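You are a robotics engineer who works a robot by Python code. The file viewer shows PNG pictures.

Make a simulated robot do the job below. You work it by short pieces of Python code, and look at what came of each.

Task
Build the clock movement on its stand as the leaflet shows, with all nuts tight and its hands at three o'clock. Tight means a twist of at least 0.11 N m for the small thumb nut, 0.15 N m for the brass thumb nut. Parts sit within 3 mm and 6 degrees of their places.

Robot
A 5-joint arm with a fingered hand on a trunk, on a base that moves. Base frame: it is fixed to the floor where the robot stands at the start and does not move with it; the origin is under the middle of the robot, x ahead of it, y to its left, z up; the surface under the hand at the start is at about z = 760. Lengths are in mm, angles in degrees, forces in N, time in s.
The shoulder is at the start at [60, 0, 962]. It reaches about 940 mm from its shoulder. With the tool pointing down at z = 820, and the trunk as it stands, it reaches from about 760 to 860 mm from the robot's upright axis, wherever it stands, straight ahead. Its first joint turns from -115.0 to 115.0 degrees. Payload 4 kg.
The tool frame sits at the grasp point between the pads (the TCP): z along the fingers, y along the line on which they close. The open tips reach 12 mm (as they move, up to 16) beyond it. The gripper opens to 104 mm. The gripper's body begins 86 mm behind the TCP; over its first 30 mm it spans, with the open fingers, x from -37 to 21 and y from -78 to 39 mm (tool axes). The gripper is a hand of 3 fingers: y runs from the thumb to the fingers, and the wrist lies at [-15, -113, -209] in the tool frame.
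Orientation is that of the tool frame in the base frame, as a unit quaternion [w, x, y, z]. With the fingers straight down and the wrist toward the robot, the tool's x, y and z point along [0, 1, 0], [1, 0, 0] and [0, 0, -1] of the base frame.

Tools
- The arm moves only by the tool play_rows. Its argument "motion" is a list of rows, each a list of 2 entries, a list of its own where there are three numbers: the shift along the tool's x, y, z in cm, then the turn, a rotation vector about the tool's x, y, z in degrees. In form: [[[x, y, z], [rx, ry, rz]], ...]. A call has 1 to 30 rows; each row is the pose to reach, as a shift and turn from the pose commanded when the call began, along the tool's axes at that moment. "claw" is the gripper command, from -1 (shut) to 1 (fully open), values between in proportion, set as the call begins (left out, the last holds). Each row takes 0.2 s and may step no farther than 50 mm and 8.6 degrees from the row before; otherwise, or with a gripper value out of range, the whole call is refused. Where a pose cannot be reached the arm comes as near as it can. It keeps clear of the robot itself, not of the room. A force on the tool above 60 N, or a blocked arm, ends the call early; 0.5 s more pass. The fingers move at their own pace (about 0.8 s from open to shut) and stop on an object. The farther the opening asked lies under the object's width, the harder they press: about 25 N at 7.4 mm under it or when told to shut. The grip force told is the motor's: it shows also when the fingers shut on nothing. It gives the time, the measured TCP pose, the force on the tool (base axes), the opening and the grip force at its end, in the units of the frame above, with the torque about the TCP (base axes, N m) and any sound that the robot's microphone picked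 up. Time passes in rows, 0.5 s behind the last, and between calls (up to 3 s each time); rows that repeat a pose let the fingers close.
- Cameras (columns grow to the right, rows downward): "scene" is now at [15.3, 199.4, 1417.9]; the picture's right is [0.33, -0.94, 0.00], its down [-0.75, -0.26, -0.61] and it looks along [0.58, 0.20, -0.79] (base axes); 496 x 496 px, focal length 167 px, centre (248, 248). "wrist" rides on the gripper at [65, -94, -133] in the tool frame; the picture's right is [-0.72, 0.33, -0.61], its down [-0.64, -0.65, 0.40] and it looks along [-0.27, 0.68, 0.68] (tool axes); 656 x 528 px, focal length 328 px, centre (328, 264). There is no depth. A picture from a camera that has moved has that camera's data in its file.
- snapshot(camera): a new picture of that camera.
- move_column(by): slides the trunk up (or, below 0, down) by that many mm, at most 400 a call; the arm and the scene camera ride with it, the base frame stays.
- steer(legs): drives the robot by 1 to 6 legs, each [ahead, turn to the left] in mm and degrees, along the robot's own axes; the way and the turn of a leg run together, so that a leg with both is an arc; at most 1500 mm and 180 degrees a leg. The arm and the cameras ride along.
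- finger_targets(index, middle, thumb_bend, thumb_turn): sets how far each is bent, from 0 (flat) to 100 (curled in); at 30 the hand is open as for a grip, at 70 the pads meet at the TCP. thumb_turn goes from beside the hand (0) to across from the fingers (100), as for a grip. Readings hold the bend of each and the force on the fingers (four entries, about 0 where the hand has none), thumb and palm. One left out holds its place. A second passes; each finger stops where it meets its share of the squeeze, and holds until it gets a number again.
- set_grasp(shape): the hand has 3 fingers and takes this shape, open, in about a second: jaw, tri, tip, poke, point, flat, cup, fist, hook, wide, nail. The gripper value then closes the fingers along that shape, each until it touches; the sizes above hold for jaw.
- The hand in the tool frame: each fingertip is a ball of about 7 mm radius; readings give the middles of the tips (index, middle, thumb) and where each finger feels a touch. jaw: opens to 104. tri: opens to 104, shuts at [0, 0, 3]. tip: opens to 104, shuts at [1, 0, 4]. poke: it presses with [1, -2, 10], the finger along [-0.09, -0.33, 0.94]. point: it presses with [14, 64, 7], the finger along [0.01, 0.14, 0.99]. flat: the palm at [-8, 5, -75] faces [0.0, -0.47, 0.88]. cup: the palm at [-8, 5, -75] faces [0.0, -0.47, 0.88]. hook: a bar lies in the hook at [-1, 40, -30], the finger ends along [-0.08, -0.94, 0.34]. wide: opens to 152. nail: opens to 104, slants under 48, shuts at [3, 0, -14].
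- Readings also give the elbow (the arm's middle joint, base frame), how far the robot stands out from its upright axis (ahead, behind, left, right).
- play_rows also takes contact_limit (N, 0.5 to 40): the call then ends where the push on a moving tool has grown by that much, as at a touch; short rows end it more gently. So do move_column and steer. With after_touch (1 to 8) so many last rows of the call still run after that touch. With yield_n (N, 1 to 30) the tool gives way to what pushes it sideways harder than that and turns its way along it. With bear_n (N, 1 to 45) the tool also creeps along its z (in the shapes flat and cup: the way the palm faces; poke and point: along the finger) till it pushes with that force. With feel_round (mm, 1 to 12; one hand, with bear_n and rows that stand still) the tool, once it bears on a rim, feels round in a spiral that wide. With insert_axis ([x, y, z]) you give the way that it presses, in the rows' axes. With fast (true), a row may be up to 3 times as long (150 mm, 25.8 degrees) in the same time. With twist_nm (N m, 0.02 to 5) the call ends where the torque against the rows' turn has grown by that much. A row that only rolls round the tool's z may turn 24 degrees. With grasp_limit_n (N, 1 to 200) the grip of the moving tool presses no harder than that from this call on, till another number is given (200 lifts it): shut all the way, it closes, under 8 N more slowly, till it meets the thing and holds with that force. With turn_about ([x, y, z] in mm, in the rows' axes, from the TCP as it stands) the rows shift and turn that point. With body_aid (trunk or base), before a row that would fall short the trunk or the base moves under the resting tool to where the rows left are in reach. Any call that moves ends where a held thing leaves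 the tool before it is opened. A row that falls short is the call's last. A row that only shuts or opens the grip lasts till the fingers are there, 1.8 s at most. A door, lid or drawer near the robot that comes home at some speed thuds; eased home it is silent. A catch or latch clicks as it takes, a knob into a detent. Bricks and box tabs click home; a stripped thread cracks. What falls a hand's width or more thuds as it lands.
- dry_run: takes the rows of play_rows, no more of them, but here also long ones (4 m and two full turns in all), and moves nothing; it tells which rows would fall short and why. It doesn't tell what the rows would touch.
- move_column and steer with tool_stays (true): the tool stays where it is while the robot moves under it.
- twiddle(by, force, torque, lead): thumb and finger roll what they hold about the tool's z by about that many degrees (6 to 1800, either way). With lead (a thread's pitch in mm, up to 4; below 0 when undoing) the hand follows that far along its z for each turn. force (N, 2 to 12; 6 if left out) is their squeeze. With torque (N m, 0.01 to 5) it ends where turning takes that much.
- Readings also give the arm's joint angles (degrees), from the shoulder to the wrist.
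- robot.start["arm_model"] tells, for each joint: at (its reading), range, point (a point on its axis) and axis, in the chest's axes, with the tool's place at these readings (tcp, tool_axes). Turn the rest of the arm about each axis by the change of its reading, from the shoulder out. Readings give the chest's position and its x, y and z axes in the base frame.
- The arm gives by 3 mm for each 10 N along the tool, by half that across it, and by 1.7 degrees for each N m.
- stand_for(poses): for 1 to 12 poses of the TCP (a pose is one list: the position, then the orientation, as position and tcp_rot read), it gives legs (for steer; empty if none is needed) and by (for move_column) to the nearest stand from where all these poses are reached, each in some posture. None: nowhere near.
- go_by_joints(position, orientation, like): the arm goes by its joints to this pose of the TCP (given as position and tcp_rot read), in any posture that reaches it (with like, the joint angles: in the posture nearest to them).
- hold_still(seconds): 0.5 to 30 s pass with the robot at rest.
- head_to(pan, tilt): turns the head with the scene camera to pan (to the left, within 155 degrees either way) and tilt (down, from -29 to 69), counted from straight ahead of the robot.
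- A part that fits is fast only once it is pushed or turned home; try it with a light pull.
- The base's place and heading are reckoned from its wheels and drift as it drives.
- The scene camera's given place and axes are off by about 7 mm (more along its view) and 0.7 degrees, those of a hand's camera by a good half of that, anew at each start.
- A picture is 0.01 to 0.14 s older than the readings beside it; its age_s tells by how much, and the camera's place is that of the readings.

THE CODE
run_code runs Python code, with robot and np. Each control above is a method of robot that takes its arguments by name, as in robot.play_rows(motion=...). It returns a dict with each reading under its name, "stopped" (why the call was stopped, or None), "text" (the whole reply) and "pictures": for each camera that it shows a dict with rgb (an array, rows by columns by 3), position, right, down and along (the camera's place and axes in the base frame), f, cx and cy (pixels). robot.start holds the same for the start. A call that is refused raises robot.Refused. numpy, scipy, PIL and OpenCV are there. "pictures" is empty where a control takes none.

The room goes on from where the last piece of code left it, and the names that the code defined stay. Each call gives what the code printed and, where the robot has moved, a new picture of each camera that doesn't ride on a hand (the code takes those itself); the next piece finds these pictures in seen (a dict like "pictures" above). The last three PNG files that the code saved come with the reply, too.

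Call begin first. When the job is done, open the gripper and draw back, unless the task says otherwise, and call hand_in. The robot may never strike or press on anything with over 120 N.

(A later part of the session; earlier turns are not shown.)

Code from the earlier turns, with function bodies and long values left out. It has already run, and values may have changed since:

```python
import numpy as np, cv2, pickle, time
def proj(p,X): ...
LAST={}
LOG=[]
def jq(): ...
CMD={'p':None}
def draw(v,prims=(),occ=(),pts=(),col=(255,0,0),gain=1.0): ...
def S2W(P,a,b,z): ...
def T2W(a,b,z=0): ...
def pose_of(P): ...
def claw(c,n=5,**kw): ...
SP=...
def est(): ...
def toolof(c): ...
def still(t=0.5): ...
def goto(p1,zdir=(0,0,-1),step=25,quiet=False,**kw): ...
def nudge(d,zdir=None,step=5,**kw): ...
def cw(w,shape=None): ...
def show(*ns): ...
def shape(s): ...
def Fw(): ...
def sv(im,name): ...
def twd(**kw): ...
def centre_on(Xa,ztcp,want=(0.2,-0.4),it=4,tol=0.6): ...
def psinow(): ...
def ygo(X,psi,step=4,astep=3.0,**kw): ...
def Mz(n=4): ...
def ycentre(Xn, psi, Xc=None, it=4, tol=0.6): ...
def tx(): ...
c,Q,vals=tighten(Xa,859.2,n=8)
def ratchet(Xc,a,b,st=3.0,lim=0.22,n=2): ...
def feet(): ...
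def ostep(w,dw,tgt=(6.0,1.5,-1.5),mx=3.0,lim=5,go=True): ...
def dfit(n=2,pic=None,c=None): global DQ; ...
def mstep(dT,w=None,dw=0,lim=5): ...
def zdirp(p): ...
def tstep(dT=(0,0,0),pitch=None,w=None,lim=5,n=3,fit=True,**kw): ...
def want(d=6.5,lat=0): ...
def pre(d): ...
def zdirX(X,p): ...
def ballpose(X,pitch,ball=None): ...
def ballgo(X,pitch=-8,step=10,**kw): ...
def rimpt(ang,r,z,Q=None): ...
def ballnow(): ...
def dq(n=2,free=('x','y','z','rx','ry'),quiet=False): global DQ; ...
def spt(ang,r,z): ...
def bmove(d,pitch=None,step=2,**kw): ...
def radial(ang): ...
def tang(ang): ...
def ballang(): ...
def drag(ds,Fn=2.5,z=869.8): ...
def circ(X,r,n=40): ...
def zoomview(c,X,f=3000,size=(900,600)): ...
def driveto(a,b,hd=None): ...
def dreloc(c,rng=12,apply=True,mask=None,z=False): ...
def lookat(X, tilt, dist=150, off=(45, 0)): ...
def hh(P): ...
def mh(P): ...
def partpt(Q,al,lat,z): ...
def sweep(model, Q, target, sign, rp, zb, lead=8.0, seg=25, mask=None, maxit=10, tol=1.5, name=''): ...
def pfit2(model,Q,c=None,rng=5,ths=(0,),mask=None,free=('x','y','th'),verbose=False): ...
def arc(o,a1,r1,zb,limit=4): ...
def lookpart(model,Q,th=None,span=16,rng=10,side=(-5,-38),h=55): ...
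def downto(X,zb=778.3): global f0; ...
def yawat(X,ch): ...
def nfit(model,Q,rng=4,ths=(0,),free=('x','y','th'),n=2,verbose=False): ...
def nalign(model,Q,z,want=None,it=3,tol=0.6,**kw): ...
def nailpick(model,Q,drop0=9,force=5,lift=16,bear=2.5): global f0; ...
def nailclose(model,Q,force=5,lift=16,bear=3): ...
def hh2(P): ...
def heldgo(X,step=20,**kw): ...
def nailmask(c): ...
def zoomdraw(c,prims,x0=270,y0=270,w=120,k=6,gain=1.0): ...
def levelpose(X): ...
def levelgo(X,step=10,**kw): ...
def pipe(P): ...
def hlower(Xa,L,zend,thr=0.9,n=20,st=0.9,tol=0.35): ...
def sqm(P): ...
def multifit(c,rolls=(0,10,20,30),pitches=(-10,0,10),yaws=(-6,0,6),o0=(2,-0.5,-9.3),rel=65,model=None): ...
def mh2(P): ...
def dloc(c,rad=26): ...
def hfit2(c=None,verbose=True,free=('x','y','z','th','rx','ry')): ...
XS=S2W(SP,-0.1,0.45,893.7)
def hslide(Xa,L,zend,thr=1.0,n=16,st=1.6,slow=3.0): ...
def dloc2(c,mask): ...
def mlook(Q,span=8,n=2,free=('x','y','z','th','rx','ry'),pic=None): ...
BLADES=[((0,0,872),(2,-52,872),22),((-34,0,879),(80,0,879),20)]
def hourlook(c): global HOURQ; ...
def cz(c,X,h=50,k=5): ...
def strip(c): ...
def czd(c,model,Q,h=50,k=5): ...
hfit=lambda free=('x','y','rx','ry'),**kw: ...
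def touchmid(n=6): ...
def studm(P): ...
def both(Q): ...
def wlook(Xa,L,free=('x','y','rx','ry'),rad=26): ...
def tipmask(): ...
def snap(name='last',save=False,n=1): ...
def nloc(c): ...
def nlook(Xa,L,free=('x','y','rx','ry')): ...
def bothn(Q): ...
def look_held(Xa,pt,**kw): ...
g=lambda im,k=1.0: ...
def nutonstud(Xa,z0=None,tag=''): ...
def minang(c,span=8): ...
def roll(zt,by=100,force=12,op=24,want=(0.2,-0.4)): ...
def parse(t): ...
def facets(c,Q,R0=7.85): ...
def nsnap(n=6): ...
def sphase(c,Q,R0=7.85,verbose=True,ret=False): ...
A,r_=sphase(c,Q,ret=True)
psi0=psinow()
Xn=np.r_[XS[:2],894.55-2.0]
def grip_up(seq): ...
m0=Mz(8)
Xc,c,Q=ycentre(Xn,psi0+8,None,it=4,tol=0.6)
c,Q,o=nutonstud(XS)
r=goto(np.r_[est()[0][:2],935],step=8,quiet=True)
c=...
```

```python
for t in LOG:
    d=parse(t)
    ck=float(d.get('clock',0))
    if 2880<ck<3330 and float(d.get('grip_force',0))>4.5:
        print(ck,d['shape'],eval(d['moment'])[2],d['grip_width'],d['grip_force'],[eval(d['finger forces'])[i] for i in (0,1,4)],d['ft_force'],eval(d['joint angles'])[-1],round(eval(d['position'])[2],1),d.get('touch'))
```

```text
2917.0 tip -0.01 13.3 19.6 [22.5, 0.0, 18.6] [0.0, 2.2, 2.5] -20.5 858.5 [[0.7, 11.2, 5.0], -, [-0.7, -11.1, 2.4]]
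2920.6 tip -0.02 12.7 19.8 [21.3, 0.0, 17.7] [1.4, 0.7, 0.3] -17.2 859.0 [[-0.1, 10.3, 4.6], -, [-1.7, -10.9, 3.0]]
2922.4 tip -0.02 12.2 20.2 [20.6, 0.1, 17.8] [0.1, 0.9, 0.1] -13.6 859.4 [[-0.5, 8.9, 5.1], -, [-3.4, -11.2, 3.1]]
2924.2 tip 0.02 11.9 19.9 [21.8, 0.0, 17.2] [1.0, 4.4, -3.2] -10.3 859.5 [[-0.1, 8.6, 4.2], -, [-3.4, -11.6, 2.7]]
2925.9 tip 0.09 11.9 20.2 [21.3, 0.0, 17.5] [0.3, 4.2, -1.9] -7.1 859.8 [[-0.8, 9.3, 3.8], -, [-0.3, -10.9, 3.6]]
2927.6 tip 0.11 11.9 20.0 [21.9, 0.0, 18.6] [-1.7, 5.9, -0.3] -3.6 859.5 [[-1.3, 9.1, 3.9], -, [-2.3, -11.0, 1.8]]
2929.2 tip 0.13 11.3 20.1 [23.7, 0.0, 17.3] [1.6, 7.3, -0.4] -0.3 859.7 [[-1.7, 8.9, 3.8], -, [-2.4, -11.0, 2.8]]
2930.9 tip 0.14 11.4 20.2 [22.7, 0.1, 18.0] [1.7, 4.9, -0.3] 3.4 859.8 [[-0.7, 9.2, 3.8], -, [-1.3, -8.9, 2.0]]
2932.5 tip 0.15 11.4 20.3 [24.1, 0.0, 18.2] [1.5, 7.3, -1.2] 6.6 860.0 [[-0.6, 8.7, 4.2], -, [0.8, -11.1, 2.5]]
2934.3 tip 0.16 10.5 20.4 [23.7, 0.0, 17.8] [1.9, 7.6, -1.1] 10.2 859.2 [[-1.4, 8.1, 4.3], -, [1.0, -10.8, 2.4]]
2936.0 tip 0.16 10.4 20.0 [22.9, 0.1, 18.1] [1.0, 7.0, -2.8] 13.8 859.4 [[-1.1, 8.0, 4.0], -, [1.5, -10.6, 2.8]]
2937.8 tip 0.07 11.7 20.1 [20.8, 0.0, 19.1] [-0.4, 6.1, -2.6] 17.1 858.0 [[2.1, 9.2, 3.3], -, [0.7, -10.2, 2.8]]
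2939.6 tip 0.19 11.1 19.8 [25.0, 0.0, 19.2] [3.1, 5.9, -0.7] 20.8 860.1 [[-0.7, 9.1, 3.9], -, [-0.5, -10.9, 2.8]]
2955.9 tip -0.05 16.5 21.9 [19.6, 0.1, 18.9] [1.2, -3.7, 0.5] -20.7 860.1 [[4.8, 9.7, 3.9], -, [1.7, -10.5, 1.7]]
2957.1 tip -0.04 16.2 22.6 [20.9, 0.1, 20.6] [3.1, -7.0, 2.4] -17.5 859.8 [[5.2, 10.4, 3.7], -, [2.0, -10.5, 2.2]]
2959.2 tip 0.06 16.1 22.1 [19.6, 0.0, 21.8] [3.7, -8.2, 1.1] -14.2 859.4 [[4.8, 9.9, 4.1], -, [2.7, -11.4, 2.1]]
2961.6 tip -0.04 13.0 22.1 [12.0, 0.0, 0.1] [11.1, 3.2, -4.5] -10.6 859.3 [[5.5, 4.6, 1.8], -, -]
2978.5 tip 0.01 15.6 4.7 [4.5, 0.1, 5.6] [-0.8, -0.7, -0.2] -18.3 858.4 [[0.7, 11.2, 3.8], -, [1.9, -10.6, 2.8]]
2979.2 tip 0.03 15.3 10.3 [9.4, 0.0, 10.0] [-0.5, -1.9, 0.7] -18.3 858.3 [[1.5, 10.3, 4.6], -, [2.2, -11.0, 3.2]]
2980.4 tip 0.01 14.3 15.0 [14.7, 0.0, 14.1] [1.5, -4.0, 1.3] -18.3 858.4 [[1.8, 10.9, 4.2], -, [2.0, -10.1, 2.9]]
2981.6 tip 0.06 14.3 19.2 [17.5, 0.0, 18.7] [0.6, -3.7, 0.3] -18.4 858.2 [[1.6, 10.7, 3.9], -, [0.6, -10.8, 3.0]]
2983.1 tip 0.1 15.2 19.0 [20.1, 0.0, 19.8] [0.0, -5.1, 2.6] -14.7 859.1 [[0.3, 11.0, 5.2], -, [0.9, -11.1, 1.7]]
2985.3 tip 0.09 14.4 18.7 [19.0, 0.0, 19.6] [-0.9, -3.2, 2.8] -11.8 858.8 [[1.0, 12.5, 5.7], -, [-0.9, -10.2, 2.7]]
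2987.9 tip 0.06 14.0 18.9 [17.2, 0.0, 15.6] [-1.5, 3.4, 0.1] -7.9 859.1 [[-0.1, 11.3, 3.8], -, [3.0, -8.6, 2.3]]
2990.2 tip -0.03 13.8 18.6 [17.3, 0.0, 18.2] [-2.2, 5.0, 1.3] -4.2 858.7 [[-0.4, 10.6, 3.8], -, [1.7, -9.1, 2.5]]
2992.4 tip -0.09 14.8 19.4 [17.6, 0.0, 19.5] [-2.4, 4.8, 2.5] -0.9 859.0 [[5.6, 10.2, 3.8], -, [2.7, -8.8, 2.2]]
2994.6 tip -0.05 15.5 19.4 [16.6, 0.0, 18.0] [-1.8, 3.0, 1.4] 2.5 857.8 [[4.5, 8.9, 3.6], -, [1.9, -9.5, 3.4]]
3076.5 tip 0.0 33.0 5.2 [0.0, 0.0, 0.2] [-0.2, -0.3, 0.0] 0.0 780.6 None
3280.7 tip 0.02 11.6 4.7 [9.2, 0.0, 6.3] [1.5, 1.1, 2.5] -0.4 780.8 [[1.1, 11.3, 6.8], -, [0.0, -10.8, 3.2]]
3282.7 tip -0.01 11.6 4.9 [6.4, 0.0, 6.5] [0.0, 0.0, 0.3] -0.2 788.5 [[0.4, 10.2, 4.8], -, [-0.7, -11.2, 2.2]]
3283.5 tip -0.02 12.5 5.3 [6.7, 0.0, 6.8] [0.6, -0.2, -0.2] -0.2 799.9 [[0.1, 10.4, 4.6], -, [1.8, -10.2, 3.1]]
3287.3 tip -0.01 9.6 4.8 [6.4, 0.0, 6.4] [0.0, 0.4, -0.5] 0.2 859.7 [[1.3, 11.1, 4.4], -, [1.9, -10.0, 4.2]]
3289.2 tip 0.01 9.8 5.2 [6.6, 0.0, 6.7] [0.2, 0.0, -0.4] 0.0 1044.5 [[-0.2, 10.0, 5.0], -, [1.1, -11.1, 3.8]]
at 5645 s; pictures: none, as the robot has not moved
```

```python
for t in LOG:
    d=parse(t)
    ck=float(d.get('clock',0))
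    if d.get('shape')=='tri' and ck>2500 and ck<5600 and float(d.get('grip_force',0))>2:
        print(ck,d['shape'],eval(d['moment'])[2],d['grip_width'],d['grip_force'],[eval(d['finger forces'])[i] for i in (0,1,4)],d['ft_force'],eval(d['joint angles'])[-1],round(eval(d['position'])[2],1),d.get('touch'))
names_=list(globals().keys()); i=names_.index('trigrip'); print(names_[i-25:i+25])
```

```text
[11.2, 0.5, 12.3] [-0.3, -0.1, -0.7] -0.1 870.3 [[9.6, 35.3, -13.3], [-7.1, 35.6, -19.2], [0.9, -35.4, -10.4]]
4275.9 tri 0.01 45.7 14.9 [11.1, 0.5, 12.2] [0.9, 0.3, -0.6] -0.1 804.3 [[10.6, 34.7, -14.3], [-7.2, 36.3, -19.5], [-0.7, -34.8, -10.5]]
4277.0 tri 0.0 45.6 14.8 [11.0, 0.5, 11.9] [1.2, 0.6, -1.1] -0.1 800.2 [[10.4, 35.5, -13.6], [-7.2, 36.0, -19.8], [0.0, -35.4, -12.2]]
4278.4 tri 0.0 46.2 14.8 [11.4, 0.7, 12.6] [-0.2, 0.4, -2.0] -0.1 797.2 [[10.5, 35.3, -14.0], [-8.4, 35.8, -20.9], [0.2, -35.3, -11.6]]
4279.5 tri 0.04 46.0 14.7 [11.3, 0.7, 12.7] [0.1, 0.0, -1.6] -0.1 794.8 [[9.8, 34.9, -13.2], [-6.7, 35.7, -21.5], [0.5, -34.8, -13.2]]
4280.7 tri 0.02 45.9 15.2 [11.0, 0.9, 12.3] [-0.1, 0.2, -1.6] -0.1 791.4 [[10.0, 34.9, -14.1], [-6.6, 36.2, -21.9], [-0.1, -34.3, -12.9]]
4282.1 tri 0.01 45.9 15.2 [10.5, 1.2, 12.3] [-1.4, 0.0, -0.9] -0.1 787.8 [[10.0, 34.7, -14.3], [-7.6, 35.8, -19.7], [-0.4, -35.1, -12.7]]
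4283.1 tri 0.01 45.9 15.3 [10.2, 1.4, 12.2] [0.4, 0.4, -1.4] -0.1 785.7 [[10.1, 34.9, -14.9], [-7.4, 35.8, -20.3], [0.4, -34.5, -14.2]]
4284.3 tri 0.03 45.3 15.2 [10.1, 1.0, 11.8] [-0.1, -0.5, -0.7] 0.0 783.1 [[9.2, 34.4, -16.3], [-8.6, 37.5, -20.9], [0.1, -34.3, -14.0]]
4285.4 tri 0.03 45.0 14.9 [9.9, 1.2, 12.0] [-0.6, 0.0, -0.8] 0.0 779.1 [[10.0, 35.1, -17.3], [-7.4, 36.2, -20.3], [-0.2, -35.0, -13.6]]
4286.5 tri -0.01 45.3 15.0 [9.9, 1.0, 11.9] [-0.6, -0.3, -1.4] -0.1 778.8 [[10.1, 34.5, -19.7], [-7.7, 37.0, -20.3], [0.5, -34.6, -13.4]]
4287.4 tri -0.03 44.9 14.7 [9.9, 1.1, 12.0] [0.2, -0.7, -1.2] 0.0 776.8 [[10.7, 34.5, -18.5], [-8.1, 37.0, -21.1], [0.2, -34.5, -14.0]]
4288.4 tri 0.01 45.0 14.9 [9.8, 1.0, 12.1] [-0.4, -0.9, -1.0] -0.1 775.3 [[10.8, 36.0, -20.4], [-8.8, 36.7, -20.9], [-0.2, -34.4, -14.4]]
4289.4 tri 0.04 45.0 15.1 [10.0, 1.2, 12.2] [-1.1, -0.3, 0.6] -0.1 774.1 [[10.5, 35.0, -20.3], [-9.1, 37.0, -20.4], [1.0, -34.4, -13.2]]
4290.6 tri -0.04 45.1 15.1 [11.0, 1.6, 14.1] [-0.5, 0.0, 0.7] -0.1 772.6 [[9.6, 35.1, -19.1], [-8.0, 37.2, -19.8], [-0.4, -35.1, -16.2]]
4291.5 tri -0.02 45.2 15.2 [12.7, 1.8, 14.6] [0.6, -0.9, 2.5] -0.1 771.6 [[10.3, 34.5, -19.0], [-8.1, 37.4, -19.5], [-0.3, -35.3, -17.2]]
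4292.4 tri -0.02 45.1 15.6 [10.7, 2.2, 14.0] [0.1, -0.3, 1.0] -0.1 771.7 [[9.5, 35.2, -19.9], [-9.3, 36.8, -20.2], [-0.8, -34.6, -16.8]]
4293.7 tri 0.0 48.0 4.3 [5.0, 0.0, 4.2] [0.9, 0.8, 0.6] -0.1 772.0 [[10.4, 34.1, -18.7], -, [0.5, -35.7, -17.5]]
4543.6 tri -0.01 64.8 5.0 [2.6, 1.9, 5.0] [-0.5, -0.1, -0.4] 0.1 784.7 [[8.1, 37.0, 0.5], [-7.4, 35.5, -0.9], [-0.4, -35.1, 1.1]]
4545.3 tri 0.02 56.1 10.2 [8.5, 1.3, 9.4] [-1.0, 0.3, 1.3] 0.1 785.1 [[8.6, 39.2, -9.9], [-7.7, 38.6, -10.3], [-0.2, -31.6, -3.3]]
4546.9 tri 0.03 55.6 10.3 [8.9, 0.6, 10.3] [0.0, 0.3, -1.1] 0.1 793.2 [[8.8, 39.4, -9.8], [-6.9, 38.8, -10.1], [0.2, -31.8, -1.5]]
4549.2 tri 0.01 55.5 9.7 [9.0, 1.7, 9.3] [-0.3, 0.9, 0.8] 0.1 786.1 [[7.7, 39.2, -10.0], [-6.6, 38.8, -10.3], [-0.1, -31.7, -3.2]]
4563.5 tri 0.0 66.4 5.0 [2.4, 2.4, 4.9] [-0.4, -0.6, -0.7] 0.0 786.6 [[7.1, 34.9, 3.4], [-8.1, 35.1, 3.3], [0.4, -35.8, 3.3]]
4565.3 tri 0.02 65.4 5.1 [2.0, 2.1, 3.2] [-0.3, 0.5, -0.9] 0.0 794.6 [[8.0, 35.0, 3.8], [-8.0, 34.8, 4.3], [-0.3, -36.2, 6.6]]
4570.4 tri -0.03 64.8 5.2 [3.2, 2.5, 5.7] [0.7, 0.6, 1.5] 0.0 788.2 [[7.3, 35.1, 3.8], [-8.2, 34.8, 4.0], [0.4, -36.3, 3.9]]
4578.9 tri -0.02 67.0 5.3 [3.0, 1.3, 4.7] [-0.9, -0.7, 0.5] 0.0 784.5 [[8.2, 36.1, 0.5], [-8.7, 36.0, 0.1], [0.0, -34.8, -1.1]]
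4580.4 tri 0.01 66.4 7.5 [4.1, 1.5, 6.1] [0.4, 0.4, 0.3] 0.0 784.5 [[7.5, 35.9, -0.9], [-8.6, 35.9, -0.5], [0.2, -34.9, -0.1]]
4582.5 tri 0.01 58.2 7.4 [5.9, 0.0, 6.6] [-0.2, -0.1, -0.1] 0.0 794.9 [[7.7, 38.4, -10.5], -, [-0.9, -31.1, 0.3]]
4587.5 tri 0.02 54.6 12.7 [10.5, 1.4, 12.6] [-0.4, -0.3, -0.2] 0.0 795.0 [[8.7, 39.9, -11.8], [-7.4, 39.2, -11.9], [-1.3, -30.9, -0.3]]
4588.9 tri 0.02 54.6 11.5 [10.5, 1.6, 12.7] [0.3, -1.1, -1.7] 0.0 797.8 [[8.6, 38.0, -10.9], [-7.4, 39.2, -12.0], [-0.6, -30.9, -0.3]]
4610.0 tri -0.07 53.8 11.9 [10.8, 1.5, 13.0] [-0.4, -0.2, -1.1] -0.1 808.9 [[9.0, 39.1, -10.7], [-6.9, 39.6, -11.2], [0.2, -30.8, 0.1]]
4635.1 tri 0.01 53.9 11.7 [11.1, 1.2, 12.9] [0.1, 0.2, -0.9] 0.3 809.9 [[7.3, 39.6, -11.0], [-7.8, 39.1, -12.0], [-1.0, -30.7, 0.5]]
4636.1 tri 0.02 54.2 12.2 [11.2, 0.9, 12.5] [0.2, 0.0, -1.2] 0.0 810.5 [[8.7, 38.5, -10.3], [-6.9, 38.4, -12.9], [0.1, -31.5, 0.3]]
4640.3 tri 0.0 53.8 11.9 [11.1, 0.9, 12.5] [0.1, -1.4, -1.2] -0.1 959.2 [[8.9, 38.8, -11.0], [-6.7, 39.7, -12.7], [-1.1, -31.5, 0.3]]
4647.7 tri 0.03 54.1 11.9 [11.1, 0.7, 12.3] [0.4, -0.3, -0.6] 0.0 957.3 [[9.1, 38.6, -10.2], [-6.6, 39.4, -12.6], [-0.2, -30.5, 0.0]]
4650.8 tri -0.02 53.8 12.3 [10.9, 1.0, 12.5] [-0.1, -0.2, -1.2] -0.2 959.3 [[9.2, 39.3, -10.9], [-7.5, 38.9, -13.5], [-0.6, -31.0, 0.7]]
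4657.8 tri -0.01 53.8 11.8 [10.8, 0.7, 12.3] [-0.4, 0.0, -1.5] 0.1 924.8 [[9.2, 39.2, -10.4], [-6.9, 39.1, -13.2], [1.0, -30.1, 0.2]]
4664.6 tri -0.02 53.6 11.9 [10.7, 0.6, 12.1] [-0.5, 0.6, -1.8] 0.0 926.4 [[8.8, 38.8, -12.0], [-6.6, 38.7, -15.1], [-0.7, -31.6, 0.8]]
4666.5 tri 0.02 53.4 12.1 [10.7, 0.4, 12.1] [0.4, 0.1, -0.8] 0.1 960.9 [[9.0, 39.1, -11.8], [-6.7, 39.0, -15.1], [0.9, -30.7, -0.4]]
4671.8 tri 0.04 53.1 11.8 [11.0, 0.4, 12.1] [-0.8, 0.6, -0.8] -0.4 952.4 [[9.3, 39.5, -12.1], [-7.0, 39.0, -14.9], [-0.6, -31.6, -0.3]]
4673.6 tri 0.0 53.1 11.8 [11.0, 0.4, 12.2] [0.7, -0.6, -1.5] -0.3 932.7 [[9.4, 39.2, -12.4], [-6.9, 38.6, -15.4], [-0.4, -31.2, -0.2]]
4675.4 tri -0.01 53.4 11.9 [11.0, 0.4, 11.9] [0.5, -0.3, -1.9] -0.3 906.1 [[8.9, 38.9, -12.6], [-7.0, 38.5, -15.4], [-1.6, -31.4, 0.0]]
4677.2 tri -0.12 39.8 11.7 [8.8, 0.0, 10.9] [-2.7, 0.9, 1.9] -0.2 909.5 [[11.3, 31.6, -42.3], -, [0.7, -23.8, 1.5]]
4679.0 tri -0.14 39.2 11.9 [9.2, 0.0, 11.6] [-2.6, 0.6, 1.0] 0.2 907.3 [[10.7, 32.3, -42.1], -, [-0.8, -22.9, 1.1]]
4681.3 tri -0.11 40.4 8.0 [6.8, 0.1, 8.6] [-2.6, 0.5, 2.4] 0.2 907.2 [[11.4, 32.0, -41.8], -, [-1.0, -24.3, 0.6]]
4682.6 tri -0.13 42.1 5.2 [4.5, 0.0, 5.8] [-1.8, 0.3, 1.7] 0.1 907.0 [[11.5, 32.7, -41.0], -, [-2.7, -23.1, 0.6]]
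4700.4 tri -0.04 52.2 8.1 [3.3, 3.5, 7.8] [-0.2, 0.1, -0.2] -0.5 892.4 [[10.7, 37.6, -10.1], [-5.7, 37.4, -19.9], [1.2, -33.2, -1.8]]
4701.5 tri -0.03 46.9 7.9 [5.5, 0.1, 6.7] [-0.7, -0.1, -1.1] -0.4 900.2 [[11.6, 37.9, -20.4], -, [-0.5, -29.2, -1.8]]
4702.8 tri -0.13 44.3 7.9 [6.5, 0.7, 7.2] [-0.4, 1.2, 2.0] -0.4 899.5 [[9.6, 38.3, -24.4], [-6.2, 36.7, -31.5], [0.4, -29.9, -4.2]]
4704.0 tri -0.06 42.9 8.6 [4.3, 1.8, 6.6] [-1.4, 0.8, 1.4] -0.5 899.7 [[10.0, 36.9, -27.7], [-8.9, 36.7, -31.3], [-1.0, -29.9, -6.1]]
4705.2 tri -0.05 43.8 5.5 [2.8, 1.7, 5.3] [-0.9, -0.6, -0.5] -0.5 899.6 [[10.3, 36.6, -27.5], [-7.9, 37.0, -30.5], [-1.5, -29.9, -6.5]]
4714.6 tri 0.0 56.6 6.7 [4.2, 1.5, 5.5] [1.2, 0.6, -0.7] -0.7 892.0 [[9.5, 36.3, -11.1], [-9.3, 37.9, -11.0], [0.7, -32.2, -2.7]]
4716.1 tri 0.01 55.7 6.6 [3.9, 1.3, 5.4] [-1.6, 0.0, 0.0] -0.7 893.1 [[8.8, 36.4, -10.6], [-9.2, 37.7, -11.2], [-0.6, -33.7, -2.7]]
4718.0 tri 0.01 55.2 6.1 [4.1, 0.8, 5.3] [0.3, 0.4, -0.8] -0.6 892.7 [[10.4, 35.8, -11.7], [-9.0, 37.2, -12.9], [-0.8, -33.0, 0.6]]
4719.4 tri 0.0 54.5 7.0 [4.1, 0.7, 5.4] [0.6, 0.2, 0.7] -0.6 888.0 [[10.2, 36.8, -12.1], [-8.5, 37.2, -13.3], [-0.1, -32.8, 0.0]]
4722.1 tri 0.01 53.4 7.3 [4.5, 0.6, 6.0] [0.9, -0.4, -0.1] -0.5 879.9 [[9.1, 36.0, -12.0], [-9.4, 37.4, -14.1], [-0.2, -33.9, 0.4]]
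4724.3 tri 0.06 53.3 6.8 [5.3, 0.7, 9.0] [1.3, 0.5, 0.3] -0.6 879.3 [[9.7, 37.2, -13.0], [-8.7, 38.0, -13.9], [0.4, -35.4, 1.3]]
4730.5 tri -0.03 67.0 3.8 [1.3, 0.6, 2.7] [0.4, -1.1, 0.1] -0.6 877.5 [[8.5, 34.7, -2.3], [-8.3, 35.4, -1.9], [0.0, -35.0, 2.6]]
['PP', 'psi0', 'ypose', 'dp', 'psinow', 'ygo', 'Mz', 'ycentre', 'm0', 'ratchet', 'stroke', 'tx', 'dump', 'ph', 'nutpic', 'picknut', 'carry', 'calib', 'puton', 'rundown', 'tighten', 'vals', 'ca', 'hit', 'XFL', 'trigrip', 'extra', 'Q2', 'LM', 'XM', 'KWW', 'downtop', 'letgo', 'OCCM', 'ft', 'circum', 'LC', 'XARB', 'mine', 'num', 'CAN', 'OCCC', 'LH', 'XH', 'feel', 'hop', 'XH2', 'downforce', 'Q3', 'HOUR']
at 5645 s; pictures: none, as the robot has not moved
```

```python
for t in LOG:
    d=parse(t)
    ck=float(d.get('clock',0))
    if d.get('shape')=='tri' and 2500<ck<5600 and float(d.get('grip_force',0))>2 and float(d['grip_width'])<30:
        print(ck,eval(d['moment'])[2],d['grip_width'],d['grip_force'],[eval(d['finger forces'])[i] for i in (0,1,4)],d['ft_force'],eval(d['joint angles'])[-1],round(eval(d['position'])[2],1),d.get('touch'))
show('extra'); print(vals)
```

```text
[5.7, 5.4, 3.7], [-4.1, 6.4, 4.1], [-1.3, -4.6, 2.9]]
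4074.4 0.03 1.7 5.0 [3.9, 6.8, 4.7] [0.7, 0.5, -0.1] -0.2 886.3 [[5.7, 5.5, 4.7], [-5.2, 5.2, 6.5], [-0.8, -4.1, 3.4]]
4076.2 0.03 1.7 5.0 [4.3, 6.3, 4.5] [1.4, 0.4, 0.9] -0.2 883.9 [[5.8, 6.1, 3.7], [-5.1, 6.2, 4.6], [-0.3, -3.0, 3.4]]
4077.9 0.0 2.0 4.9 [4.6, 7.5, 4.0] [2.5, -0.1, 0.7] -0.2 882.7 [[4.9, 5.2, 4.0], [-5.4, 5.9, 5.9], [-1.3, -3.0, 2.7]]
4079.6 0.01 2.1 5.2 [4.4, 6.5, 4.5] [2.3, 0.2, -0.1] -0.2 879.1 [[4.7, 4.6, 4.6], [-4.9, 5.7, 5.4], [-1.4, -3.0, 2.7]]
4081.5 0.02 2.2 5.0 [4.6, 7.3, 3.8] [2.4, 0.5, -0.3] -0.2 876.4 [[5.0, 4.7, 4.0], [-5.2, 5.1, 5.6], [-1.0, -2.5, 3.6]]
4083.1 -0.02 2.2 4.5 [5.3, 7.1, 3.5] [2.9, 2.6, 0.8] -0.2 875.0 [[4.5, 5.1, 3.9], [-5.0, 6.2, 6.9], [-1.3, -3.6, 2.7]]
4084.9 0.03 2.8 5.2 [4.5, 8.3, 3.4] [3.5, 0.9, 0.4] -0.2 871.8 [[4.7, 5.7, 4.8], [-5.0, 6.9, 5.8], [-1.3, -2.0, 2.0]]
4086.3 0.0 2.3 5.2 [3.9, 7.2, 3.5] [2.2, -1.2, 0.5] -0.1 871.4 [[4.0, 4.9, 3.5], [-4.6, 7.2, 5.8], [-0.5, -2.7, 2.6]]
4087.8 -0.02 2.3 5.0 [3.9, 6.3, 3.8] [0.9, 0.2, -1.7] -0.2 871.4 [[5.5, 5.5, 3.8], [-4.8, 6.0, 5.3], [-1.1, -2.8, 2.6]]
4089.3 0.0 3.5 4.8 [5.2, 6.9, 3.2] [3.0, 1.4, 0.7] -0.2 869.9 [[5.2, 5.4, 3.7], [-4.8, 5.7, 5.8], [-1.1, -2.9, 1.9]]
4090.9 -0.01 3.3 4.7 [4.7, 7.6, 3.1] [2.8, -1.0, 0.7] -0.1 869.7 [[4.4, 5.3, 3.8], [-4.6, 6.0, 5.8], [-1.3, -2.4, 2.0]]
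4114.9 -0.01 13.1 5.6 [3.7, 2.5, 5.8] [-0.4, -0.1, 1.0] 0.1 787.1 [[6.3, 8.0, 5.3], [-5.3, 7.2, 4.0], [0.7, -10.9, 2.9]]
4116.4 -0.02 13.1 5.7 [3.4, 2.6, 5.4] [-0.1, -0.1, -0.1] 0.1 804.9 [[7.3, 8.6, 4.2], [-6.4, 7.2, 4.1], [1.4, -10.9, 3.0]]
4119.5 0.0 12.9 6.2 [3.3, 2.8, 5.2] [-0.1, 0.4, 0.4] 0.4 881.0 [[6.6, 8.0, 3.4], [-6.2, 7.4, 4.0], [0.4, -11.0, 2.9]]
4123.2 -0.01 13.5 6.1 [3.3, 1.9, 4.9] [-0.3, 0.2, -0.5] -0.1 952.1 [[6.8, 7.5, 4.4], [-7.5, 7.1, 3.7], [1.1, -11.6, 2.6]]
4125.5 -0.04 13.4 6.4 [3.4, 1.9, 4.8] [-0.4, 0.2, -0.7] -0.2 933.2 [[6.1, 8.0, 4.2], [-6.6, 7.3, 3.8], [1.1, -11.1, 2.9]]
4128.6 0.0 13.9 6.0 [3.2, 2.1, 4.8] [-1.0, 0.0, 0.0] 0.0 917.6 [[7.7, 7.8, 3.4], [-6.4, 7.0, 4.0], [1.7, -11.0, 3.3]]
4130.3 0.0 13.1 5.7 [3.8, 1.6, 5.0] [0.1, 0.9, 0.5] 0.0 904.8 [[7.0, 8.5, 4.6], [-5.5, 6.8, 4.4], [0.9, -10.7, 3.4]]
4131.9 0.02 13.5 6.2 [3.3, 1.9, 5.1] [0.0, 0.1, -0.8] -0.1 897.0 [[7.3, 7.9, 4.1], [-7.4, 6.9, 3.7], [1.1, -10.6, 3.1]]
4133.8 0.0 13.5 5.7 [3.4, 1.9, 5.0] [-0.2, 0.1, -0.7] 0.0 897.4 [[7.0, 7.8, 4.7], [-7.2, 6.9, 4.0], [1.2, -10.8, 3.6]]
4135.3 -0.04 13.5 6.7 [3.5, 1.9, 5.0] [-0.4, -0.9, -1.1] 0.0 896.2 [[7.4, 7.9, 3.7], [-6.9, 6.8, 3.9], [1.4, -10.9, 3.1]]
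4137.0 0.01 13.5 5.9 [3.5, 2.0, 5.0] [0.4, 0.2, -0.6] 0.0 893.8 [[7.0, 8.5, 3.9], [-7.2, 6.7, 3.6], [1.0, -11.3, 2.8]]
4138.5 0.0 12.1 6.3 [3.5, 1.9, 5.2] [0.5, 0.2, 2.0] -0.1 893.4 [[8.7, 7.9, 3.6], [-7.6, 7.6, 6.0], [1.3, -11.3, 3.0]]
4139.9 0.0 12.1 5.8 [3.8, 2.6, 5.1] [0.2, 0.2, 2.6] 0.0 893.4 [[7.9, 7.5, 3.7], [-8.7, 7.4, 7.1], [1.2, -11.0, 2.1]]
4141.3 0.02 12.1 6.4 [4.1, 2.2, 5.3] [1.1, 0.2, 4.0] -0.1 893.2 [[8.2, 7.9, 5.3], [-7.6, 6.8, 6.7], [1.2, -11.0, 2.3]]
4143.0 0.05 13.0 5.6 [6.1, 2.7, 4.7] [1.4, 1.4, 2.0] -0.1 893.2 [[8.3, 8.6, 6.3], [-7.9, 7.6, 5.8], [1.3, -11.3, 2.6]]
4144.5 0.03 13.0 6.3 [6.4, 2.6, 4.9] [1.7, 3.0, 2.3] -0.1 893.2 [[7.8, 9.0, 6.2], [-8.3, 6.7, 5.1], [1.3, -11.0, 3.3]]
4146.3 0.0 11.5 6.4 [3.9, 2.0, 5.1] [-0.1, 0.7, 1.3] -0.1 893.3 [[7.3, 8.0, 4.3], [-6.7, 5.4, 5.4], [1.1, -10.9, 2.5]]
4147.9 -0.03 11.6 5.7 [3.7, 2.2, 5.0] [0.3, -1.1, 1.4] 0.0 893.3 [[7.2, 8.7, 3.8], [-6.6, 7.8, 5.6], [1.7, -11.0, 2.7]]
4149.5 0.01 11.7 6.0 [4.0, 2.0, 5.3] [0.3, -0.4, 1.2] 0.0 893.3 [[7.0, 8.5, 4.5], [-7.1, 7.2, 5.1], [1.6, -11.8, 2.3]]
4150.9 0.0 12.2 6.0 [4.1, 2.8, 5.9] [-1.3, -0.3, 2.3] 0.0 892.9 [[7.3, 8.0, 4.4], [-8.6, 7.3, 7.0], [0.8, -11.3, 3.1]]
4152.5 0.0 12.2 6.2 [4.1, 1.8, 5.4] [0.4, 0.1, -1.5] -0.1 893.6 [[6.8, 7.8, 4.1], [-6.1, 5.8, 3.8], [1.0, -11.0, 2.8]]
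4153.9 0.01 11.5 6.1 [4.1, 1.9, 4.9] [0.9, 0.5, 0.3] -0.1 893.6 [[6.9, 8.7, 3.8], [-7.3, 6.5, 5.2], [-0.2, -11.1, 3.0]]
4154.7 -0.01 11.5 5.6 [3.9, 2.2, 4.7] [1.0, 0.0, 0.2] -0.1 893.5 [[7.2, 8.4, 4.7], [-7.5, 6.8, 5.3], [-0.5, -11.1, 3.0]]
4155.7 -0.03 11.5 5.8 [3.9, 3.0, 4.5] [1.5, -0.1, -0.7] -0.1 893.4 [[7.8, 10.0, 3.5], [-6.9, 7.1, 5.5], [0.7, -9.9, 3.2]]
4156.4 -0.02 11.4 6.0 [4.0, 3.2, 4.5] [2.3, 0.4, 0.8] -0.1 893.3 [[6.8, 8.7, 4.5], [-6.6, 6.7, 6.2], [0.6, -9.8, 3.3]]
4157.8 0.02 11.4 5.8 [3.9, 2.8, 4.6] [2.2, 0.2, 0.2] -0.1 890.8 [[6.8, 9.1, 3.7], [-6.6, 7.2, 4.5], [1.2, -10.3, 2.2]]
4159.3 -0.03 11.4 5.9 [3.7, 2.4, 4.8] [0.9, 0.6, -0.7] -0.1 888.6 [[7.3, 8.9, 4.1], [-6.0, 6.7, 4.7], [0.2, -11.2, 3.2]]
4161.5 0.0 12.3 5.5 [4.7, 3.4, 4.4] [2.2, 1.1, 0.6] -0.1 889.8 [[7.9, 9.7, 4.4], [-6.8, 6.9, 5.3], [1.0, -9.7, 2.9]]
4163.0 -0.01 12.5 6.6 [4.6, 3.9, 4.5] [3.0, 0.4, 0.7] -0.1 887.1 [[7.8, 9.7, 3.9], [-7.3, 6.7, 5.3], [0.9, -10.2, 3.1]]
4164.6 0.0 12.5 6.2 [4.8, 3.8, 4.3] [2.7, -0.1, 0.5] -0.1 885.2 [[8.1, 9.7, 5.4], [-7.0, 6.8, 5.6], [0.4, -10.3, 3.1]]
4166.1 0.02 14.3 6.0 [4.9, 3.9, 3.9] [2.9, -0.3, 0.9] -0.1 885.2 [[8.0, 10.3, 4.7], [-7.0, 8.6, 5.2], [1.5, -9.8, 1.9]]
4167.6 -0.02 14.3 5.4 [6.0, 4.1, 3.3] [4.1, 1.5, 1.8] -0.1 883.4 [[7.4, 11.1, 6.0], [-6.4, 7.9, 5.2], [1.2, -9.3, 1.7]]
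4169.1 -0.02 14.4 6.5 [6.5, 3.9, 3.1] [4.8, 1.8, 1.1] -0.1 881.6 [[7.9, 10.7, 5.3], [-6.9, 8.1, 4.6], [0.4, -9.9, 1.9]]
4172.1 -0.04 14.6 6.3 [4.7, 3.0, 4.0] [2.8, 0.6, 0.7] -0.1 881.4 [[7.8, 10.0, 5.0], [-7.5, 8.3, 4.1], [1.1, -9.9, 1.5]]
4173.6 0.0 14.2 5.7 [4.5, 2.3, 4.3] [1.1, 0.7, 0.2] -0.1 879.9 [[8.4, 9.9, 5.0], [-6.2, 7.2, 3.9], [1.4, -9.9, 2.7]]
4175.1 0.0 13.6 6.0 [4.0, 2.1, 4.7] [0.9, 1.0, -1.0] -0.1 876.3 [[9.1, 9.2, 3.9], [-5.9, 7.5, 3.7], [1.1, -11.4, 3.6]]
4176.7 0.01 13.2 6.2 [3.7, 1.6, 4.8] [-0.4, 0.1, -0.3] -0.2 876.3 [[8.2, 7.7, 4.0], [-6.1, 6.4, 3.9], [0.8, -10.8, 2.8]]
4178.3 0.0 13.1 5.7 [3.7, 1.7, 4.9] [0.1, -0.3, -0.2] -0.2 875.4 [[7.8, 8.6, 3.9], [-6.1, 6.9, 3.9], [1.7, -10.8, 2.3]]
4179.8 -0.01 13.1 6.2 [3.8, 1.7, 4.8] [0.5, -0.5, -1.1] -0.2 874.2 [[8.0, 7.7, 3.7], [-6.4, 6.8, 3.0], [0.9, -11.1, 3.2]]
4181.3 0.01 11.9 5.8 [3.9, 1.8, 4.6] [1.0, -0.4, -0.9] -0.1 873.2 [[8.0, 8.1, 4.2], [-5.4, 5.7, 3.8], [1.8, -11.1, 3.2]]
4183.1 -0.02 12.7 5.9 [4.0, 2.8, 4.6] [2.4, -1.5, -0.4] -0.1 871.1 [[8.2, 8.9, 4.2], [-5.8, 6.2, 3.6], [1.5, -10.3, 3.3]]
4184.5 0.01 13.4 6.0 [3.5, 2.1, 4.9] [0.7, -0.4, -0.6] -0.1 870.1 [[8.5, 8.2, 4.4], [-5.8, 6.3, 3.6], [0.0, -11.3, 2.7]]
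4186.1 0.01 13.0 6.3 [3.6, 2.1, 5.0] [0.3, -0.3, 0.4] -0.1 868.3 [[8.7, 7.8, 4.1], [-6.0, 6.4, 3.9], [1.0, -11.4, 2.8]]
4187.5 0.02 13.0 6.2 [3.6, 2.0, 4.9] [0.0, -0.2, 0.5] -0.1 868.5 [[7.8, 8.6, 4.0], [-6.4, 5.8, 3.9], [0.6, -12.0, 2.9]]
4189.1 -0.01 14.0 5.7 [3.1, 2.1, 5.2] [-0.1, 0.6, 0.7] -0.1 867.1 [[8.4, 8.2, 3.7], [-6.3, 5.7, 4.2], [1.7, -11.0, 3.3]]
4190.8 0.03 14.1 5.6 [3.3, 2.2, 5.1] [0.6, -2.0, 0.0] -0.1 865.7 [[8.9, 9.9, 5.5], [-6.4, 6.0, 3.6], [2.0, -10.6, 2.7]]
4192.2 0.01 13.1 6.1 [4.8, 1.2, 5.2] [0.6, -0.4, 2.2] -0.1 865.8 [[9.1, 9.9, 6.0], [-6.7, 5.6, 4.1], [1.9, -10.8, 3.1]]
4196.2 0.02 29.5 6.2 [2.8, 0.1, 3.9] [-1.1, -0.3, 0.2] -0.2 865.3 [[7.2, 25.4, 10.7], -, [-5.2, -23.1, 11.3]]
## extra (name, ztcp=859.1, fs=(8, 12, 6, 12, 10, 12), goal=0.2) goto(np.r_[(est()[0][:2],925)],step=15,quiet=True); app ZST; Xa=S2W(*[SP]+PILL[name],**); goto(np.r_[(Xa[:2],925)],step=30,quiet=True); goto(np.r_[(Xa[:2],878)],step=15,quiet=True); z=NUTON.pop(name); nutonstud.z=z; c=centre_on(Xa,ztcp)#0; Q=#1; o=#2; vals=[]; S=[draw(upview(c,pose_of(Q)[0],28,28,10),gain=1.3)]; L488:; f=each(fs); r=twd(by=100,force=f); claw(cw(29),3); m=re.search('about ([0-9.]+) N m',r['text']); ifnot m ->L692; <float(m.group(1))>->L694; L692:; L694:; vals.append(0); if (sum({?; L12:; v=each(.0); YIELD_VALUE ; (v>=goal); ->L12; L34:; ?; return None; RERAISE }<vals>)>=2) ->L758; ->L488; L758:; ?; ->L766; L762:; ?; L766:; still(0.5); c=nutonstud(Xa)#0; Q=#1; o=#2; S.append(draw(upview(c,pose_of(Q)[0],28,28,10),gain=1.3)); NUTON[name]=z; print(name,vals); return S 

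[0.18, 0.17, 0.18, 0.14, 0.17, 0.21, 0.21]
at 5645 s; pictures: none, as the robot has not moved
```

```python
shape('tri'); claw(cw(24),4,grasp_limit_n=5)
PP=np.array([0,1.1,3.6])
Xn=np.r_[XS[:2],894.55-3.4]
CMD['p']=None
ygo(Xn+[0,0,22],psi0); ygo(Xn+[0,0,14],psi0+8)
r=ygo(Xn+[0,0,1],psi0+8,step=3,contact_limit=3); print(r['stopped'])
Xc,c,Q=ycentre(Xn,psi0+8,None,it=4,tol=0.6)
claw(-1,8,grasp_limit_n=5)
def gst(tag=''):
    ff=LAST['finger forces']
    print(tag,'w',LAST['grip_width'],'g',LAST['grip_force'],'F',Fw().round(1),'ff',ff[0],ff[1],ff[4],'tips',LAST['fingertips'],'touch',LAST.get('touch'),LAST.get('sound',''))
still(0.5); gst(5)
for f in (10,15):
    claw(-1,4,grasp_limit_n=f); still(0.5); gst(f)
    if np.linalg.norm(Fw())>7: break
c=snap(n=2); sv(cz(c,toolof(c)[0],50,7),'a')
```

```text
None
 nut top 894.67 resid [0.01 0.07] in tool [-0.96 -0.83 -1.27] med 0.36 F [ 0.  -0.1  0.2]
    err [-0.61 -1.93 -1.37]
 nut top 894.59 resid [0.03 0.07] in tool [-0.95  1.13 -0.22] med 0.36 F [ 0.3  0.1 -0.1]
    err [-0.6   0.03 -0.39]
 nut top 894.59 resid [-0.    0.18] in tool [-0.01  1.03 -0.52] med 0.38 F [ 0.2  0.3 -0.2]
    err [ 0.33 -0.06 -0.7 ]
 nut top 894.68 resid [0.   0.04] in tool [-1.03  1.    0.41] med 0.30 F [ 0.2 -0.3 -0.2]
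    err [-0.68 -0.1   0.32]
5 w 7.8 g 4.6 F [ 1.3 -0.1 -0.2] ff 2.7 3.3 4.3 tips [[8.9, 9.3, 4.2], [-9.1, 11.0, 4.4], [0.3, -12.3, 3.0]] touch [[5.7, 6.4, 5.5], [-6.0, 6.7, 5.3], [0.7, -5.6, 3.2]] 
10 w 6.0 g 7.2 F [ 1.8  0.6 -0.2] ff 3.5 4.5 5.9 tips [[8.9, 9.2, 4.5], [-9.1, 11.0, 4.4], [0.3, -12.3, 3.0]] touch [[4.9, 5.9, 5.1], [-5.7, 7.1, 6.5], [0.1, -5.5, 3.8]] 
15 w 6.6 g 11.0 F [1.3 0.5 0.1] ff 6.2 7.0 10.3 tips [[8.9, 9.2, 4.5], [-9.1, 11.0, 4.4], [0.3, -12.3, 3.0]] touch [[5.6, 6.6, 4.2], [-5.3, 6.9, 8.5], [0.2, -5.5, 3.1]]
at 5663 s; pictures: scene, a.png
```

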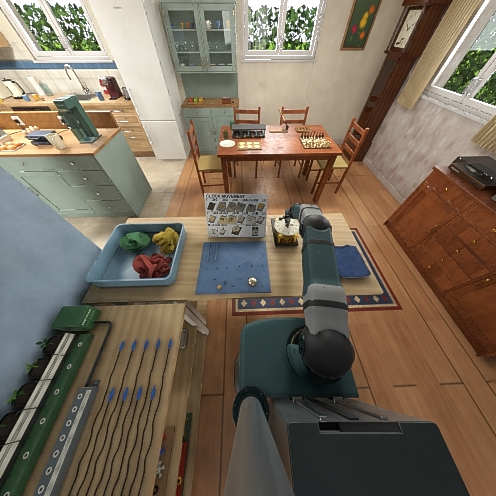

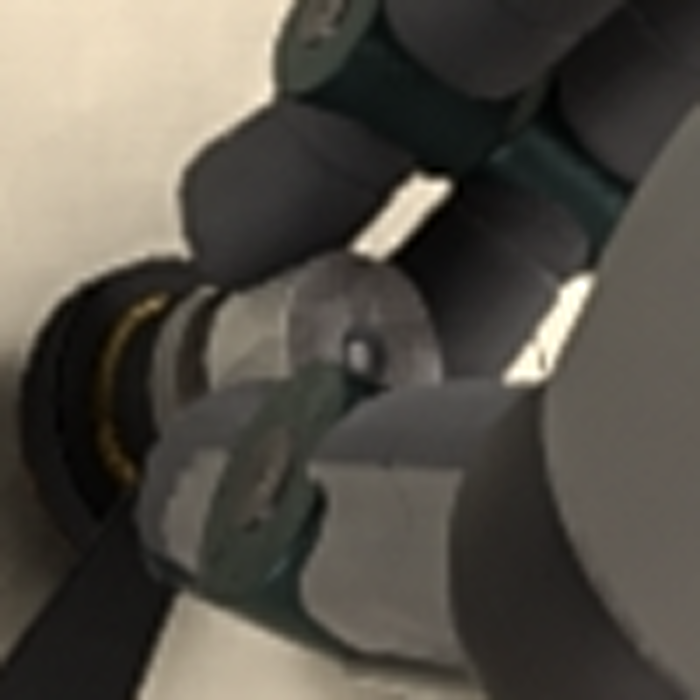

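```python
for f in (20,25):
    claw(-1,5,grasp_limit_n=f); still(0.5); gst(f)
def ratchet2(Xc,a,b,st=3.0,lim=0.15,n=4,k=0.2,fmax=8):
    out=[]; Xc=Xc.copy()
    for dp in np.arange(a-st,b-0.1,-st):
        F=Fw(); Xc+=np.clip(k*T2W(*F),-0.8,0.8)
        ygo(Xc,psi0+dp); m=Mz(n); F=Fw(); ff=LAST['finger forces']; tc=LAST.get('touch')
        print('dp %.0f Mz %.3f'%(psinow()-psi0,m),'F',F.round(1),'ff',ff[0],ff[1],ff[4],'touch',tc,LAST.get('sound',''))
        out.append(m)
        if len(out)>1 and (out[-1]+out[-2])/2>lim: break
        if np.linalg.norm(F)>fmax or not tc or tc[2] is None: break
    return out,Xc
if np.linalg.norm(Fw())<6:
    out,Xc2=ratchet2(Xc,8,-16,lim=0.145)
claw(cw(24),5,grasp_limit_n=5); CMD['p']=None
c,Q,o=nutonstud(XS); sv(cz(c,toolof(c)[0],50,7),'a')
```

```text
20 w 5.7 g 19.6 F [0.5 0.6 0.4] ff 5.4 10.1 14.3 tips [[10.6, 5.6, 3.9], [-9.1, 11.0, 4.4], [-0.3, -11.3, 1.4]] touch [[5.8, 4.6, 4.4], [-6.3, 7.4, 9.0], [-0.6, -6.5, 2.2]] 
25 w 1.4 g 25.4 F [-8.7  1.2 -0.3] ff 20.7 18.0 20.1 tips [[8.8, 4.7, 4.2], [-14.4, 4.8, 3.2], [-1.0, -6.4, 0.4]] touch [[4.8, 5.1, 6.6], [-10.3, 3.9, 2.2], [-0.3, -3.0, 1.0]] 
 nut top 894.64 resid [0.19 0.06] in tool [-3.12  3.04 -0.73] med 0.32 F [-2.  -1.1  0.5]
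at 5668 s; pictures: scene, a.png
```

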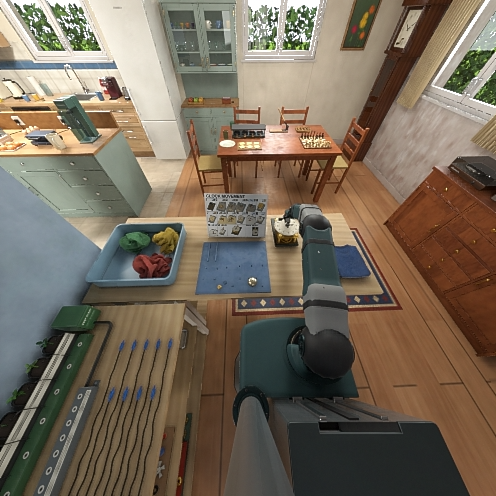

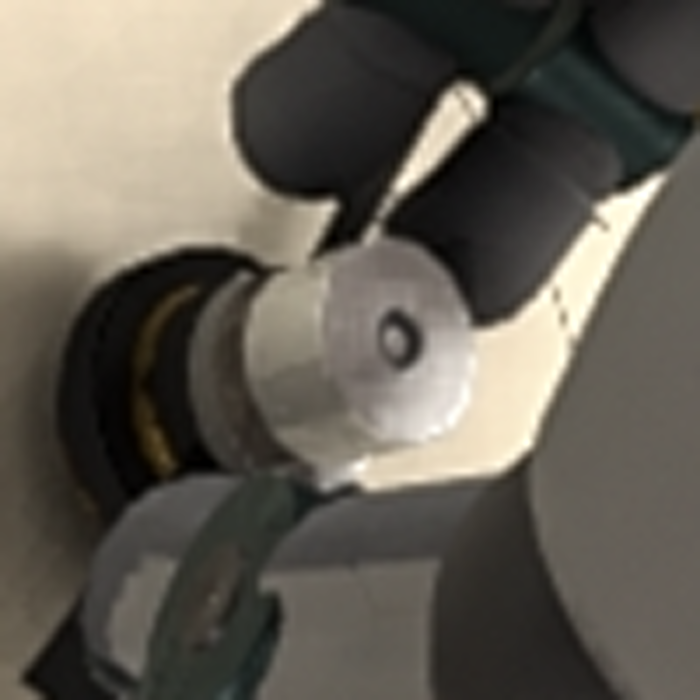

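```python
claw(cw(34),4); still(0.5); gst()
ygo(Xn+[0,0,20],psi0+8,step=4); goto(np.r_[est()[0][:2],930],step=8,quiet=True)
shape('tip'); claw(cw(30),4); still(0.8)
def dmask(c,rad=34,Xc=None):
    m=c['mask'].copy(); p=proj(c,XS); cv2.circle(m,(int(p[0]),int(p[1])),rad,0,-1)
    for (a0,b0,z0),(a1,b1,z1),w in BLADES:
        a_=proj(c,S2W(SP,a0,b0,z0)); b_=proj(c,S2W(SP,a1,b1,z1)); cv2.line(m,tuple(int(x) for x in a_),tuple(int(x) for x in b_),0,w)
    return m
c=snap(n=3); Qd=dreloc(c,rng=8,mask=dmask(c))
c,Q,o=nutonstud(XS); Qm=minang(c)
sv(draw(zoomview(c,S2W(SP,15,0,875),f=1000,size=(900,750)),*mh(Qm)),'a')
```

```text
w 34.0 g 0.1 F [-0.1  0.1  0. ] ff 0.0 0.0 0.0 tips [[9.1, 23.9, 3.5], [-8.0, 24.4, 4.6], [-0.4, -25.3, 3.1]] touch None 
dial [ 862.2 -144.7  866.3] yaw 0.02 N [0. 0.] n 196 / 200 med 0.08
shift [-0.4  0.1  0. ] -0.02
 nut top 894.53 resid [0.09 0.09] in tool [ 6.88 -2.47 37.28] med 0.27 F [ 0.  -0.1  0. ]
minute -4.0 med 0.17 65
at 5676 s; pictures: scene, a.png
```

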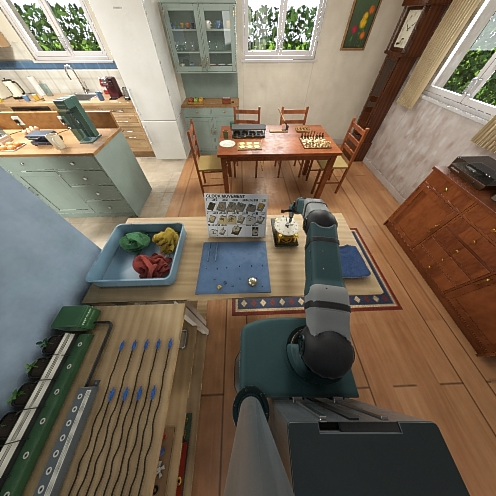

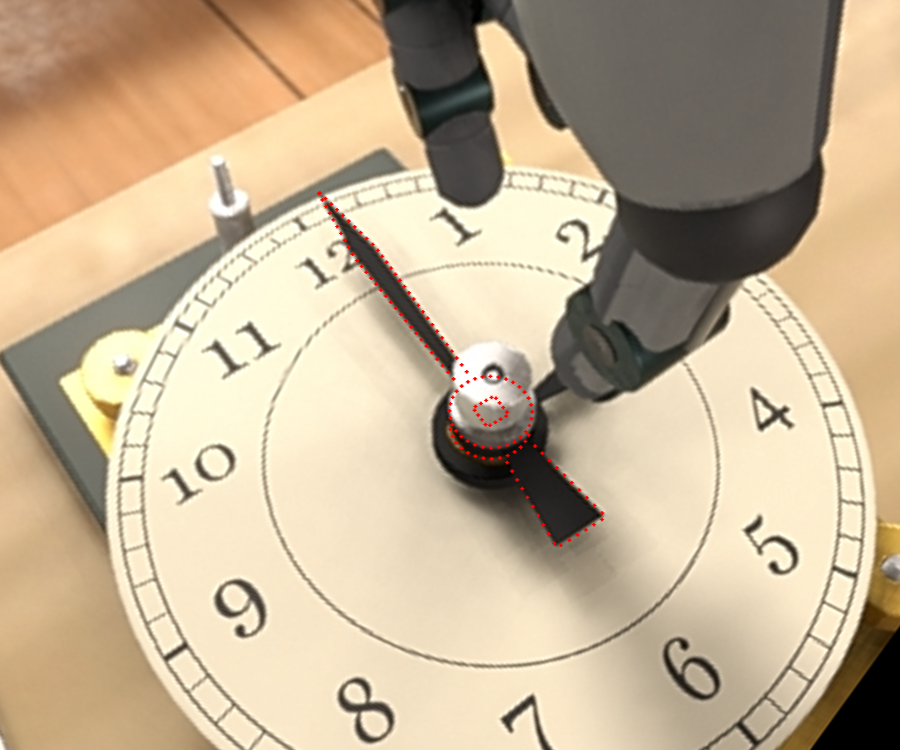

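```python
goto(T2W(760,-120,1010),step=20,quiet=True)
for tq in (0.01,0.02):
    try:
        r=twd(by=200,force=4,torque=tq); print([l for l in r['text'].split('\n')][-4:], jq())
    except Exception as e: print('ERR',e)
    claw(cw(24),4)
```

```text
twiddle {'by': 200, 'force': 4, 'torque': 0.01} -> ['ft_force: [-0.1, -0.1, 1.5]', 'moment: [-0.03, 0.02, -0.02]', 'grip_width: 0.0', 'fingers rolled: 0.0', 'strokes: 0', 'stopped: thumb and finger are shut, and hold nothing between them'] t 2.4
['head pan, tilt: [0.1, 55.0]', 'fingers rolled: 0.0', 'strokes: 0', 'stopped: thumb and finger are shut, and hold nothing between them'] [ 6.9 46.4 90.6  6.1 -0.1]
twiddle {'by': 200, 'force': 4, 'torque': 0.02} -> ['ft_force: [-0.5, 0.5, 0.0]', 'moment: [0.02, 0.0, 0.0]', 'grip_width: 0.1', 'fingers rolled: 0.0', 'strokes: 0', 'stopped: thumb and finger are shut, and hold nothing between them'] t 2.6
['head pan, tilt: [0.1, 55.0]', 'fingers rolled: 0.0', 'strokes: 0', 'stopped: thumb and finger are shut, and hold nothing between them'] [ 6.9 46.4 90.6  6.1 -0.1]
at 5687 s; pictures: scene
```

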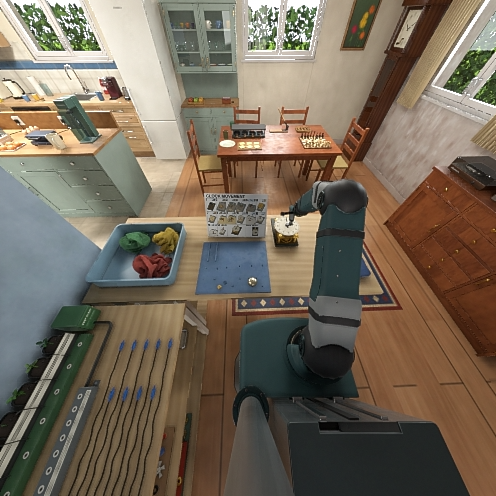

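```python
CMD['p']=None
P0=est()[0]; psi1=psinow()
for dp in (-12,0,-12,0):
    r=ygo(P0,psi1+dp,astep=0.6,twist_nm=0.02); print(dp,r['stopped'],round(psinow()-psi1,1),r['moment'])
r=goto(P0,quiet=True)
```

```text
-12 None -11.8 [0.03, 0.01, -0.01]
0 None -0.1 [0.0, 0.0, 0.0]
-12 None -12.1 [-0.01, -0.01, -0.02]
0 None -0.2 [0.04, 0.01, 0.0]
at 5708 s; pictures: scene
```

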